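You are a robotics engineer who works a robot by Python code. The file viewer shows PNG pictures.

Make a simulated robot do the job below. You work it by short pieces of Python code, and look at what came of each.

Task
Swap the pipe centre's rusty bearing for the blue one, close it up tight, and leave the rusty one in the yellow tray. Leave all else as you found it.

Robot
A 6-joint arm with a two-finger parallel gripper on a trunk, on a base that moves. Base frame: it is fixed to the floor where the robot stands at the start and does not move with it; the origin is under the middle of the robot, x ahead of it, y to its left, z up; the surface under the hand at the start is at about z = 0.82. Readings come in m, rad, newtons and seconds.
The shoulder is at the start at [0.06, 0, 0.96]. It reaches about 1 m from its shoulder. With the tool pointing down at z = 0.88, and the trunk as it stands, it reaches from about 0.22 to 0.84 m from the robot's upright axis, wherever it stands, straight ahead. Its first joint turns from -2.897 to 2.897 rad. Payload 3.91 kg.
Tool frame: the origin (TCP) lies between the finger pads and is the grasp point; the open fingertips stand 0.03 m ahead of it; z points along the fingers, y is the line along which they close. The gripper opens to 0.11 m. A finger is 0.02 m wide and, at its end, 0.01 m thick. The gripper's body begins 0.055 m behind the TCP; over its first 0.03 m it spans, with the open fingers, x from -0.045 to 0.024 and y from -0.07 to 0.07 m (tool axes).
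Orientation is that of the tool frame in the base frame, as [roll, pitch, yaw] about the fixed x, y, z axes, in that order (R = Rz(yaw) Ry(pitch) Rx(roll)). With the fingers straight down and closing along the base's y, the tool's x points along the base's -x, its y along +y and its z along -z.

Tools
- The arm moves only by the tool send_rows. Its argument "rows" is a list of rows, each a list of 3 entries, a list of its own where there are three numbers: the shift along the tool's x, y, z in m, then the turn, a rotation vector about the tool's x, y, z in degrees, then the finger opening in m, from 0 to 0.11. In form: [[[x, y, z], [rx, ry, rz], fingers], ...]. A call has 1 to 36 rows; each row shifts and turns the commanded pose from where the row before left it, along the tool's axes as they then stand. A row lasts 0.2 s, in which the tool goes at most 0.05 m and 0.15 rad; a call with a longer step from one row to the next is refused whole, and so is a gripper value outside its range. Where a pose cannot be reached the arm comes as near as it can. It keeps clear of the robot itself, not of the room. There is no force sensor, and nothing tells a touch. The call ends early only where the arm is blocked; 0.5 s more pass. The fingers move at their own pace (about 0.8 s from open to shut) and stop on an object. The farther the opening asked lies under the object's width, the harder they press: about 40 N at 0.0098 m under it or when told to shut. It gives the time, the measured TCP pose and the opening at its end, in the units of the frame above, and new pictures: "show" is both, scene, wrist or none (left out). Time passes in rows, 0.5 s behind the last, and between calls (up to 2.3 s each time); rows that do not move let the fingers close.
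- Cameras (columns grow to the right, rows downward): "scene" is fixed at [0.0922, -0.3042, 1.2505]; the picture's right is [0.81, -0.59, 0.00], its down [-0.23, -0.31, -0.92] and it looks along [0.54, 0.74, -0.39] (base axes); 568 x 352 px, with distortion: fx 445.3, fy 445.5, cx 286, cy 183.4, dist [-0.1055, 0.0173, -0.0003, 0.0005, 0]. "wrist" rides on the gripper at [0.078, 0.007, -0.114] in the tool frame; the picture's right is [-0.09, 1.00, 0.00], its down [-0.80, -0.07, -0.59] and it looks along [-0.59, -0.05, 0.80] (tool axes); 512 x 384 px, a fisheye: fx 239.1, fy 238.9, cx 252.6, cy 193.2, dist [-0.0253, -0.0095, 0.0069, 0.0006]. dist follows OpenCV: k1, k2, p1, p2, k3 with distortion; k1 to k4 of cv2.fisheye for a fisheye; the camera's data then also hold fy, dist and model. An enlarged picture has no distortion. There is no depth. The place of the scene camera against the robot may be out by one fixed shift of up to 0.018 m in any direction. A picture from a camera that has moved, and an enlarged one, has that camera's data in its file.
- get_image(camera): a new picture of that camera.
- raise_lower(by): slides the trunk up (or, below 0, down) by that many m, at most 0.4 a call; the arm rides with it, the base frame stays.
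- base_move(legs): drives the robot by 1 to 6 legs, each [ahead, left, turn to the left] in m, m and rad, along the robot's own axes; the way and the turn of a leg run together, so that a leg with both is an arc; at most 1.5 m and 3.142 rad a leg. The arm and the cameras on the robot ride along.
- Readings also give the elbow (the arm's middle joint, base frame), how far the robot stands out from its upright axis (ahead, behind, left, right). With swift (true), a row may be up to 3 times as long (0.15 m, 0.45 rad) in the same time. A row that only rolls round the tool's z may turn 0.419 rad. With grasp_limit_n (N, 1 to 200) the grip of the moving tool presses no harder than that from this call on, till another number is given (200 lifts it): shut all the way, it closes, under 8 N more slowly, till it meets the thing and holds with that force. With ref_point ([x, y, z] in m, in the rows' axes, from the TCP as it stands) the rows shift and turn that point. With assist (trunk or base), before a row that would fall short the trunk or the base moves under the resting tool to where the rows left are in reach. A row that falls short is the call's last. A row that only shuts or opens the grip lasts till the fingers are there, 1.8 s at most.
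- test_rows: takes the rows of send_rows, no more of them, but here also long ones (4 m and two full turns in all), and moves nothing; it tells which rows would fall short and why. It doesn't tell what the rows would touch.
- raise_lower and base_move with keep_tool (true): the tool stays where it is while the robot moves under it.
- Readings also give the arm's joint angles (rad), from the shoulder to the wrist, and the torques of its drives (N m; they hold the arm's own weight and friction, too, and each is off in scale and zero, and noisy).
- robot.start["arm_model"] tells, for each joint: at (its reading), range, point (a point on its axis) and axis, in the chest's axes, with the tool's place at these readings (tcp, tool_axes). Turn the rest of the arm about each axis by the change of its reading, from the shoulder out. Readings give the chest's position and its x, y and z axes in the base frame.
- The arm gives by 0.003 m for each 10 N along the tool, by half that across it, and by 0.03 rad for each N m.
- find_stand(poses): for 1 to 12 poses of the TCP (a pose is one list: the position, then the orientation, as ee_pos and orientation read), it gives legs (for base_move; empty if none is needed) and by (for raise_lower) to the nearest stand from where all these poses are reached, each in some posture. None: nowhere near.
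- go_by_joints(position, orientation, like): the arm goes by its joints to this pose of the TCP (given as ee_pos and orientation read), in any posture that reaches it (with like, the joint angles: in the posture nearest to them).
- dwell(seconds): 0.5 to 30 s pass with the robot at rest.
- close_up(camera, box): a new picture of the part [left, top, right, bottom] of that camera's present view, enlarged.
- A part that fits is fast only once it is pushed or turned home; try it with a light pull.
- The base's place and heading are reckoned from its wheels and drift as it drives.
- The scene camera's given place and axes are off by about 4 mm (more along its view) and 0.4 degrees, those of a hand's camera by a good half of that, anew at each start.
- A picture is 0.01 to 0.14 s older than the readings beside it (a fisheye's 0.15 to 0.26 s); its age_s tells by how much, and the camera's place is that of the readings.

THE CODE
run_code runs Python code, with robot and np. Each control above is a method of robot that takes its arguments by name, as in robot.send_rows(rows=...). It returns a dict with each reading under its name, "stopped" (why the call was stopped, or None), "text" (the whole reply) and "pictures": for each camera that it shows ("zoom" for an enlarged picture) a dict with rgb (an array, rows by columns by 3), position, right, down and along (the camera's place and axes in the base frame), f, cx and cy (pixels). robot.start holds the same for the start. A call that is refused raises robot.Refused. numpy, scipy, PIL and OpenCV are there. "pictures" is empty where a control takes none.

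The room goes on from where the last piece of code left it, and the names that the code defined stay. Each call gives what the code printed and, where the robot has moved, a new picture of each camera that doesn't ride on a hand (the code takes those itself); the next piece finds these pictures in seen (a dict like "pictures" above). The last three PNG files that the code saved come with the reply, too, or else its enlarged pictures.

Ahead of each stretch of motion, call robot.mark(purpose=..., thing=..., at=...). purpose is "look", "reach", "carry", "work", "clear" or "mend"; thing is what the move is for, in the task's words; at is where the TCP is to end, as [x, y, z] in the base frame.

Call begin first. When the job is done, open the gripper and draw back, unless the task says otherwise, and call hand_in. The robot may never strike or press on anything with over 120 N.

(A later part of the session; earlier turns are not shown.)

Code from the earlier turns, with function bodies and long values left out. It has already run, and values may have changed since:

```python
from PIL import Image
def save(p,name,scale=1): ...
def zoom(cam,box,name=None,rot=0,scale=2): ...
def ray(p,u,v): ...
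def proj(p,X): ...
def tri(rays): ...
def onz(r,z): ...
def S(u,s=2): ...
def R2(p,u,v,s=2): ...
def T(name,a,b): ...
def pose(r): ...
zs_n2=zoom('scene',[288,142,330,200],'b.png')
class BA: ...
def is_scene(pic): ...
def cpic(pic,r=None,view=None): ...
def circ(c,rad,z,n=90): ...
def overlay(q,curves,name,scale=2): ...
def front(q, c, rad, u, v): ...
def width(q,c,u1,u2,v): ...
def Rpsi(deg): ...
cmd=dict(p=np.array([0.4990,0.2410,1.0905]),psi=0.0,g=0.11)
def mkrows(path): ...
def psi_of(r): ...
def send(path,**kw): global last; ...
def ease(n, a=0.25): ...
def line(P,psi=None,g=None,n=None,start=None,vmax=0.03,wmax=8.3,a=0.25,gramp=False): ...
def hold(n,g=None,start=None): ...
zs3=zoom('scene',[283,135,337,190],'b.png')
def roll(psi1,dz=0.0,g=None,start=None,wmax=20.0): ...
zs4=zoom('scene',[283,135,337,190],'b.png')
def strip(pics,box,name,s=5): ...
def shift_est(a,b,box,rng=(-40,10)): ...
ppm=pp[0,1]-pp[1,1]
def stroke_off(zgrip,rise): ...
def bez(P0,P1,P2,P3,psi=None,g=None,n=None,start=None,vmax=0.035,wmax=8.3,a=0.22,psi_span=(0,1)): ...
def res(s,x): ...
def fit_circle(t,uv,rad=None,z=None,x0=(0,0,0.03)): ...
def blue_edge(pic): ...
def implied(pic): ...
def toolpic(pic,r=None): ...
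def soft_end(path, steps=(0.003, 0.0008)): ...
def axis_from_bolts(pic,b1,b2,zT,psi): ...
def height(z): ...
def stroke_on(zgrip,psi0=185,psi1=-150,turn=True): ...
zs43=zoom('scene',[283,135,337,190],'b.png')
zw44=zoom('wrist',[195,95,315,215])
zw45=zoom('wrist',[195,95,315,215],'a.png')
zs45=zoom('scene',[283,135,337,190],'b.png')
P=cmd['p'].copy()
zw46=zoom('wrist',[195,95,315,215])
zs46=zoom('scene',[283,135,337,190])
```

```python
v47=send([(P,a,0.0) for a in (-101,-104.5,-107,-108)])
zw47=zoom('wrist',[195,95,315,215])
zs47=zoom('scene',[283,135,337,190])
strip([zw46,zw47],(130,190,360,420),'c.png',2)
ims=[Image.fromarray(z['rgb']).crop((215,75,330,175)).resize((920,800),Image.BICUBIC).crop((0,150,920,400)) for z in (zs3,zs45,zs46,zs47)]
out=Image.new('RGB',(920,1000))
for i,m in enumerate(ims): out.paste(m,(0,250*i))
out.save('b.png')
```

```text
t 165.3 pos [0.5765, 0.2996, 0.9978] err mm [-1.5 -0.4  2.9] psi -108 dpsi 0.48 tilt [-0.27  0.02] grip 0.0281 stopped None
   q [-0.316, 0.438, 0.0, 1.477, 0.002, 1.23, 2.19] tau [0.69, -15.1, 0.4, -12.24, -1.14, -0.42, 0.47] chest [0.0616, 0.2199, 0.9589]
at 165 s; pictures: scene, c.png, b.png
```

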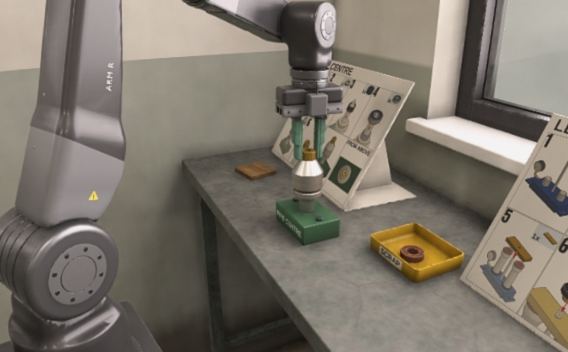

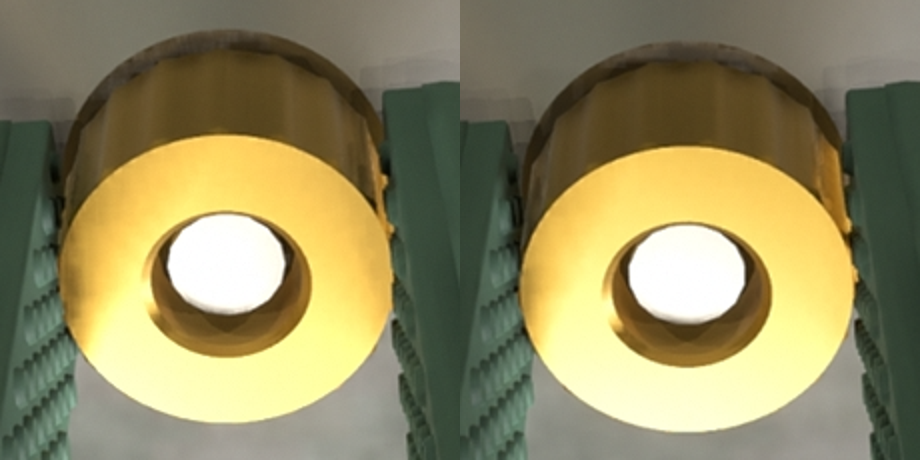

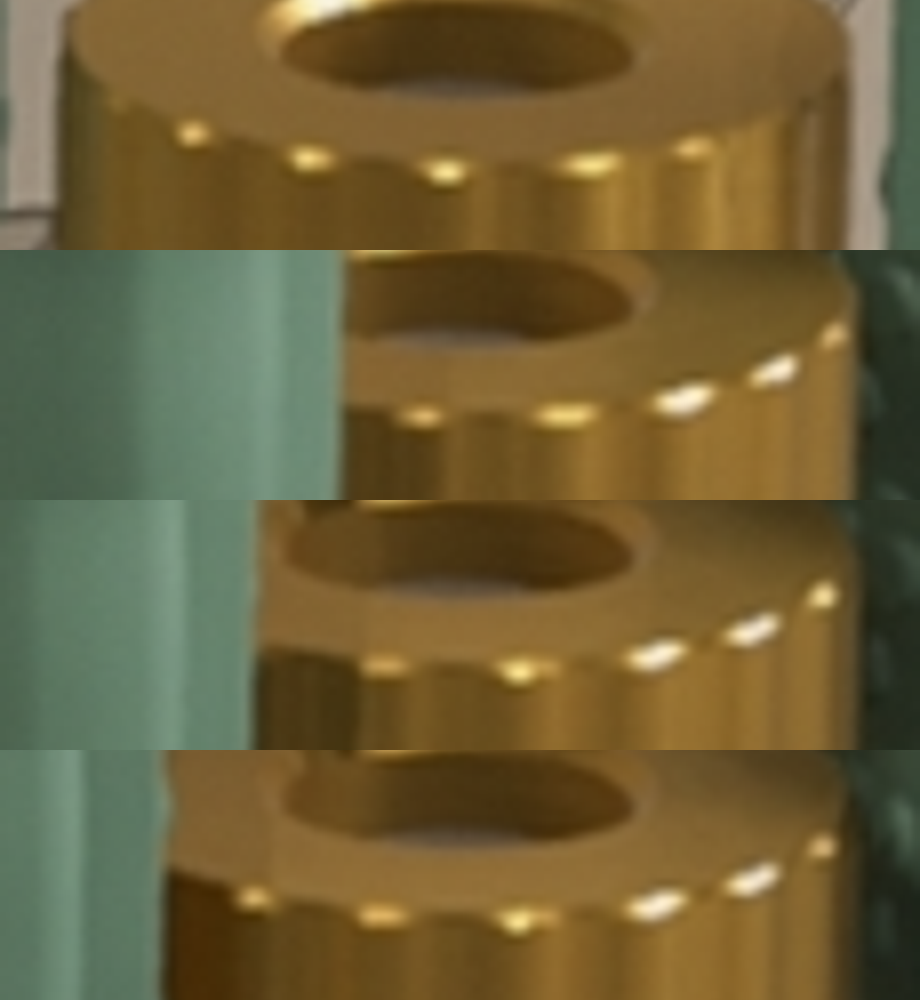

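```python
def edge_y(z,x0,x1,y0,y1,up=8):
    g=z['rgb'].astype(np.float32)[y0:y1,x0:x1].mean(1)
    d=np.linalg.norm(np.diff(g,axis=0),axis=1); i=int(np.argmax(d)); w=d[max(0,i-2):i+3]; idx=np.arange(max(0,i-2),i+3)[:len(w)]
    return y0+(w*idx).sum()/w.sum()+0.5
for nm,z in (('orig',zs3),('orig gripped',zs4),('0.45 up',zs43),('45',zs45),('46',zs46),('47',zs47)):
    print(nm,'bore front',round(edge_y(z,268,278,102,110),2),'bore back',round(edge_y(z,274,282,90,98),2),'cone top',round(edge_y(z,268,278,163,174),2),'shoulder',round(edge_y(z,268,278,260,272),2))
print('px/mm',ppm)
```

```text
orig bore front 104.92 bore back 93.63 cone top 169.24 shoulder 265.77
orig gripped bore front 104.98 bore back 93.58 cone top 169.24 shoulder 265.77
0.45 up bore front 103.72 bore back 91.95 cone top 168.44 shoulder 265.13
45 bore front 104.03 bore back 93.45 cone top 168.36 shoulder 265.12
46 bore front 104.89 bore back 93.52 cone top 168.36 shoulder 265.13
47 bore front 104.95 bore back 93.54 cone top 168.37 shoulder 265.11
px/mm 3.3008181695567202
at 165 s; pictures: none, as the robot has not moved
```

```python
robot.mark(purpose='clear',thing="pipe centre's nut",at=[0.50,0.26,1.11])
path=hold(1,g=0.05)
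path+=bez(cmd['p'],cmd['p']+[0,0,0.07],[0.55,0.285,1.10],[0.50,0.26,1.11],g=0.11,start=path[-1],vmax=0.035)
v48=send(soft_end(path))
zf=zoom('scene',[288,142,330,200])
strip([zs_n2,zf],(170,20,385,350),'a.png',2)
zoom('scene',[215,120,480,290],'b.png')
w48=robot.get_image(camera='wrist')['pictures']['wrist']; save(w48,'c.png',2)
e,dy=shift_est(zs_n2,zf,(240,40,318,75),rng=(-5,5)); print('nut shift px',dy)
```

```text
t 168.3 pos [0.4995, 0.2593, 1.112] err mm [-0.5 -0.7  2. ] psi -108.0 dpsi 0.08 tilt [-0.07  0.08] grip 0.11 stopped None
   q [-0.279, 0.162, 0.0, 1.478, 0.0, 1.503, 2.162] tau [-0.42, -9.24, 0.49, -12.91, -1.04, -0.19, 0.01] chest [0.0612, 0.2197, 0.9589]
nut shift px 0.29999999999998117
at 168 s; pictures: scene, a.png, b.png, c.png
```

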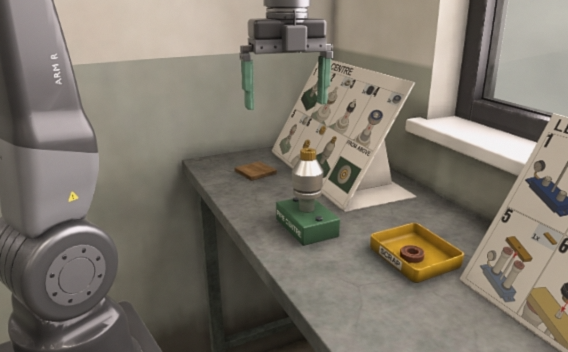

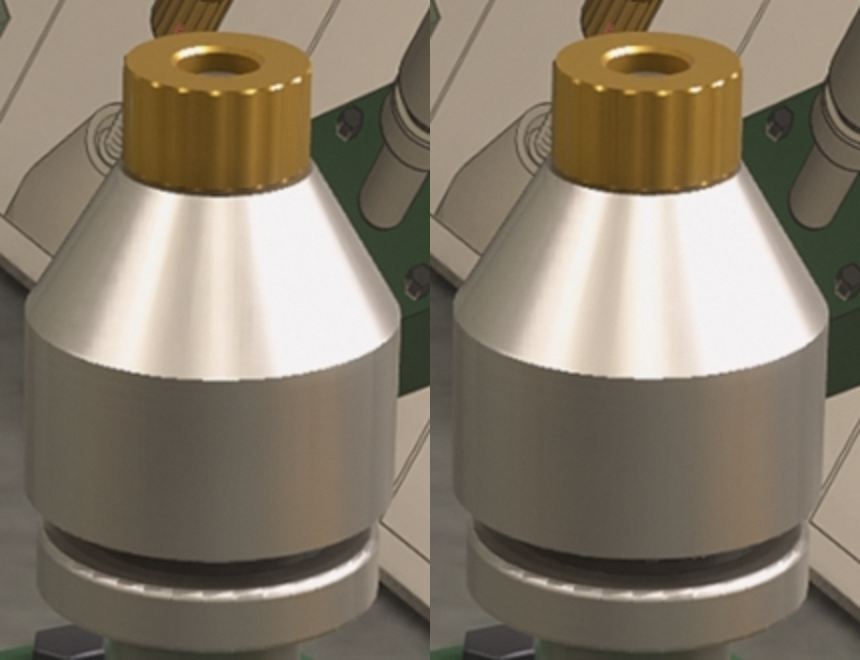

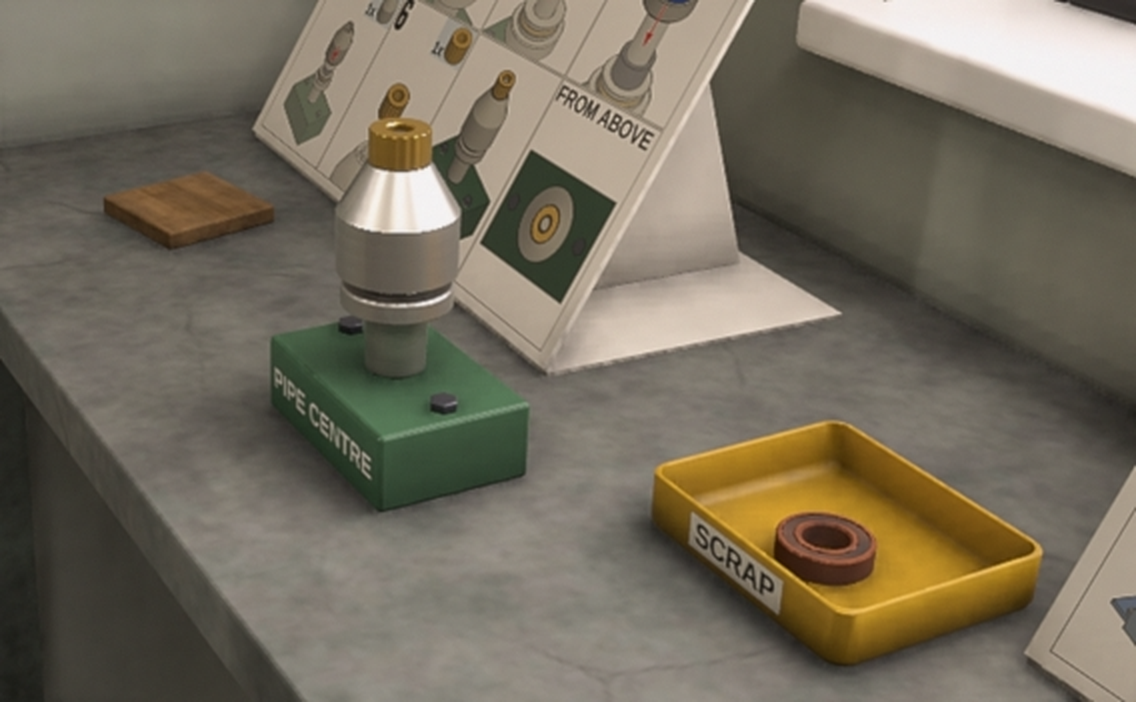

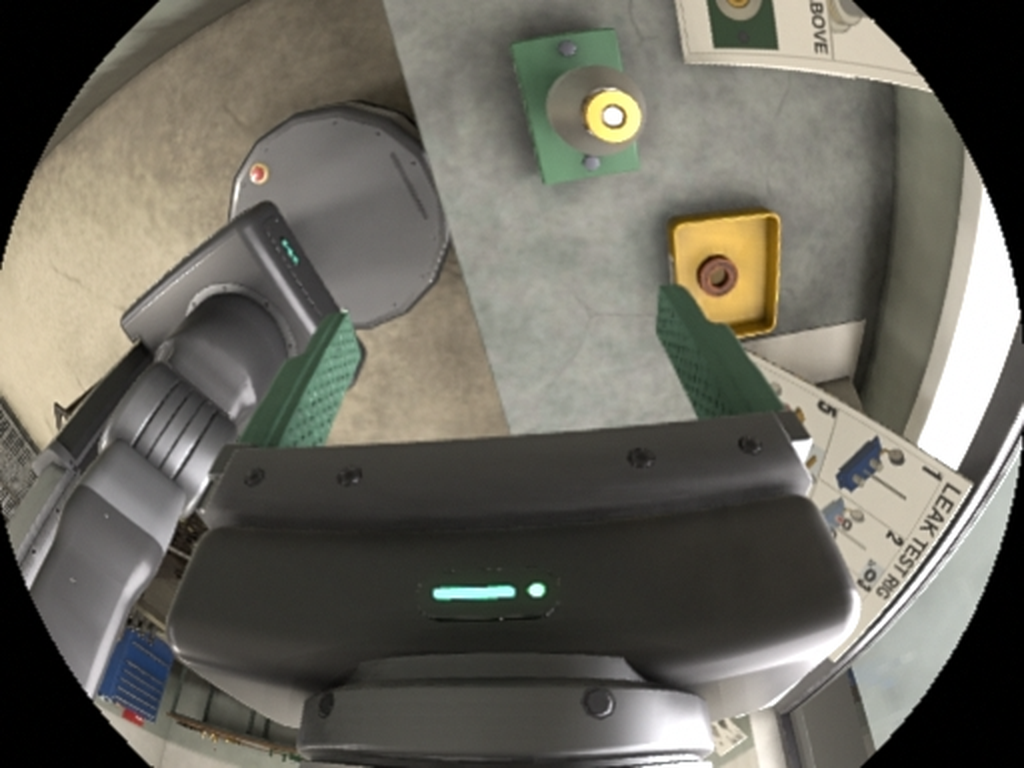

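Request:
hand_in()

```text
Handed in.
```

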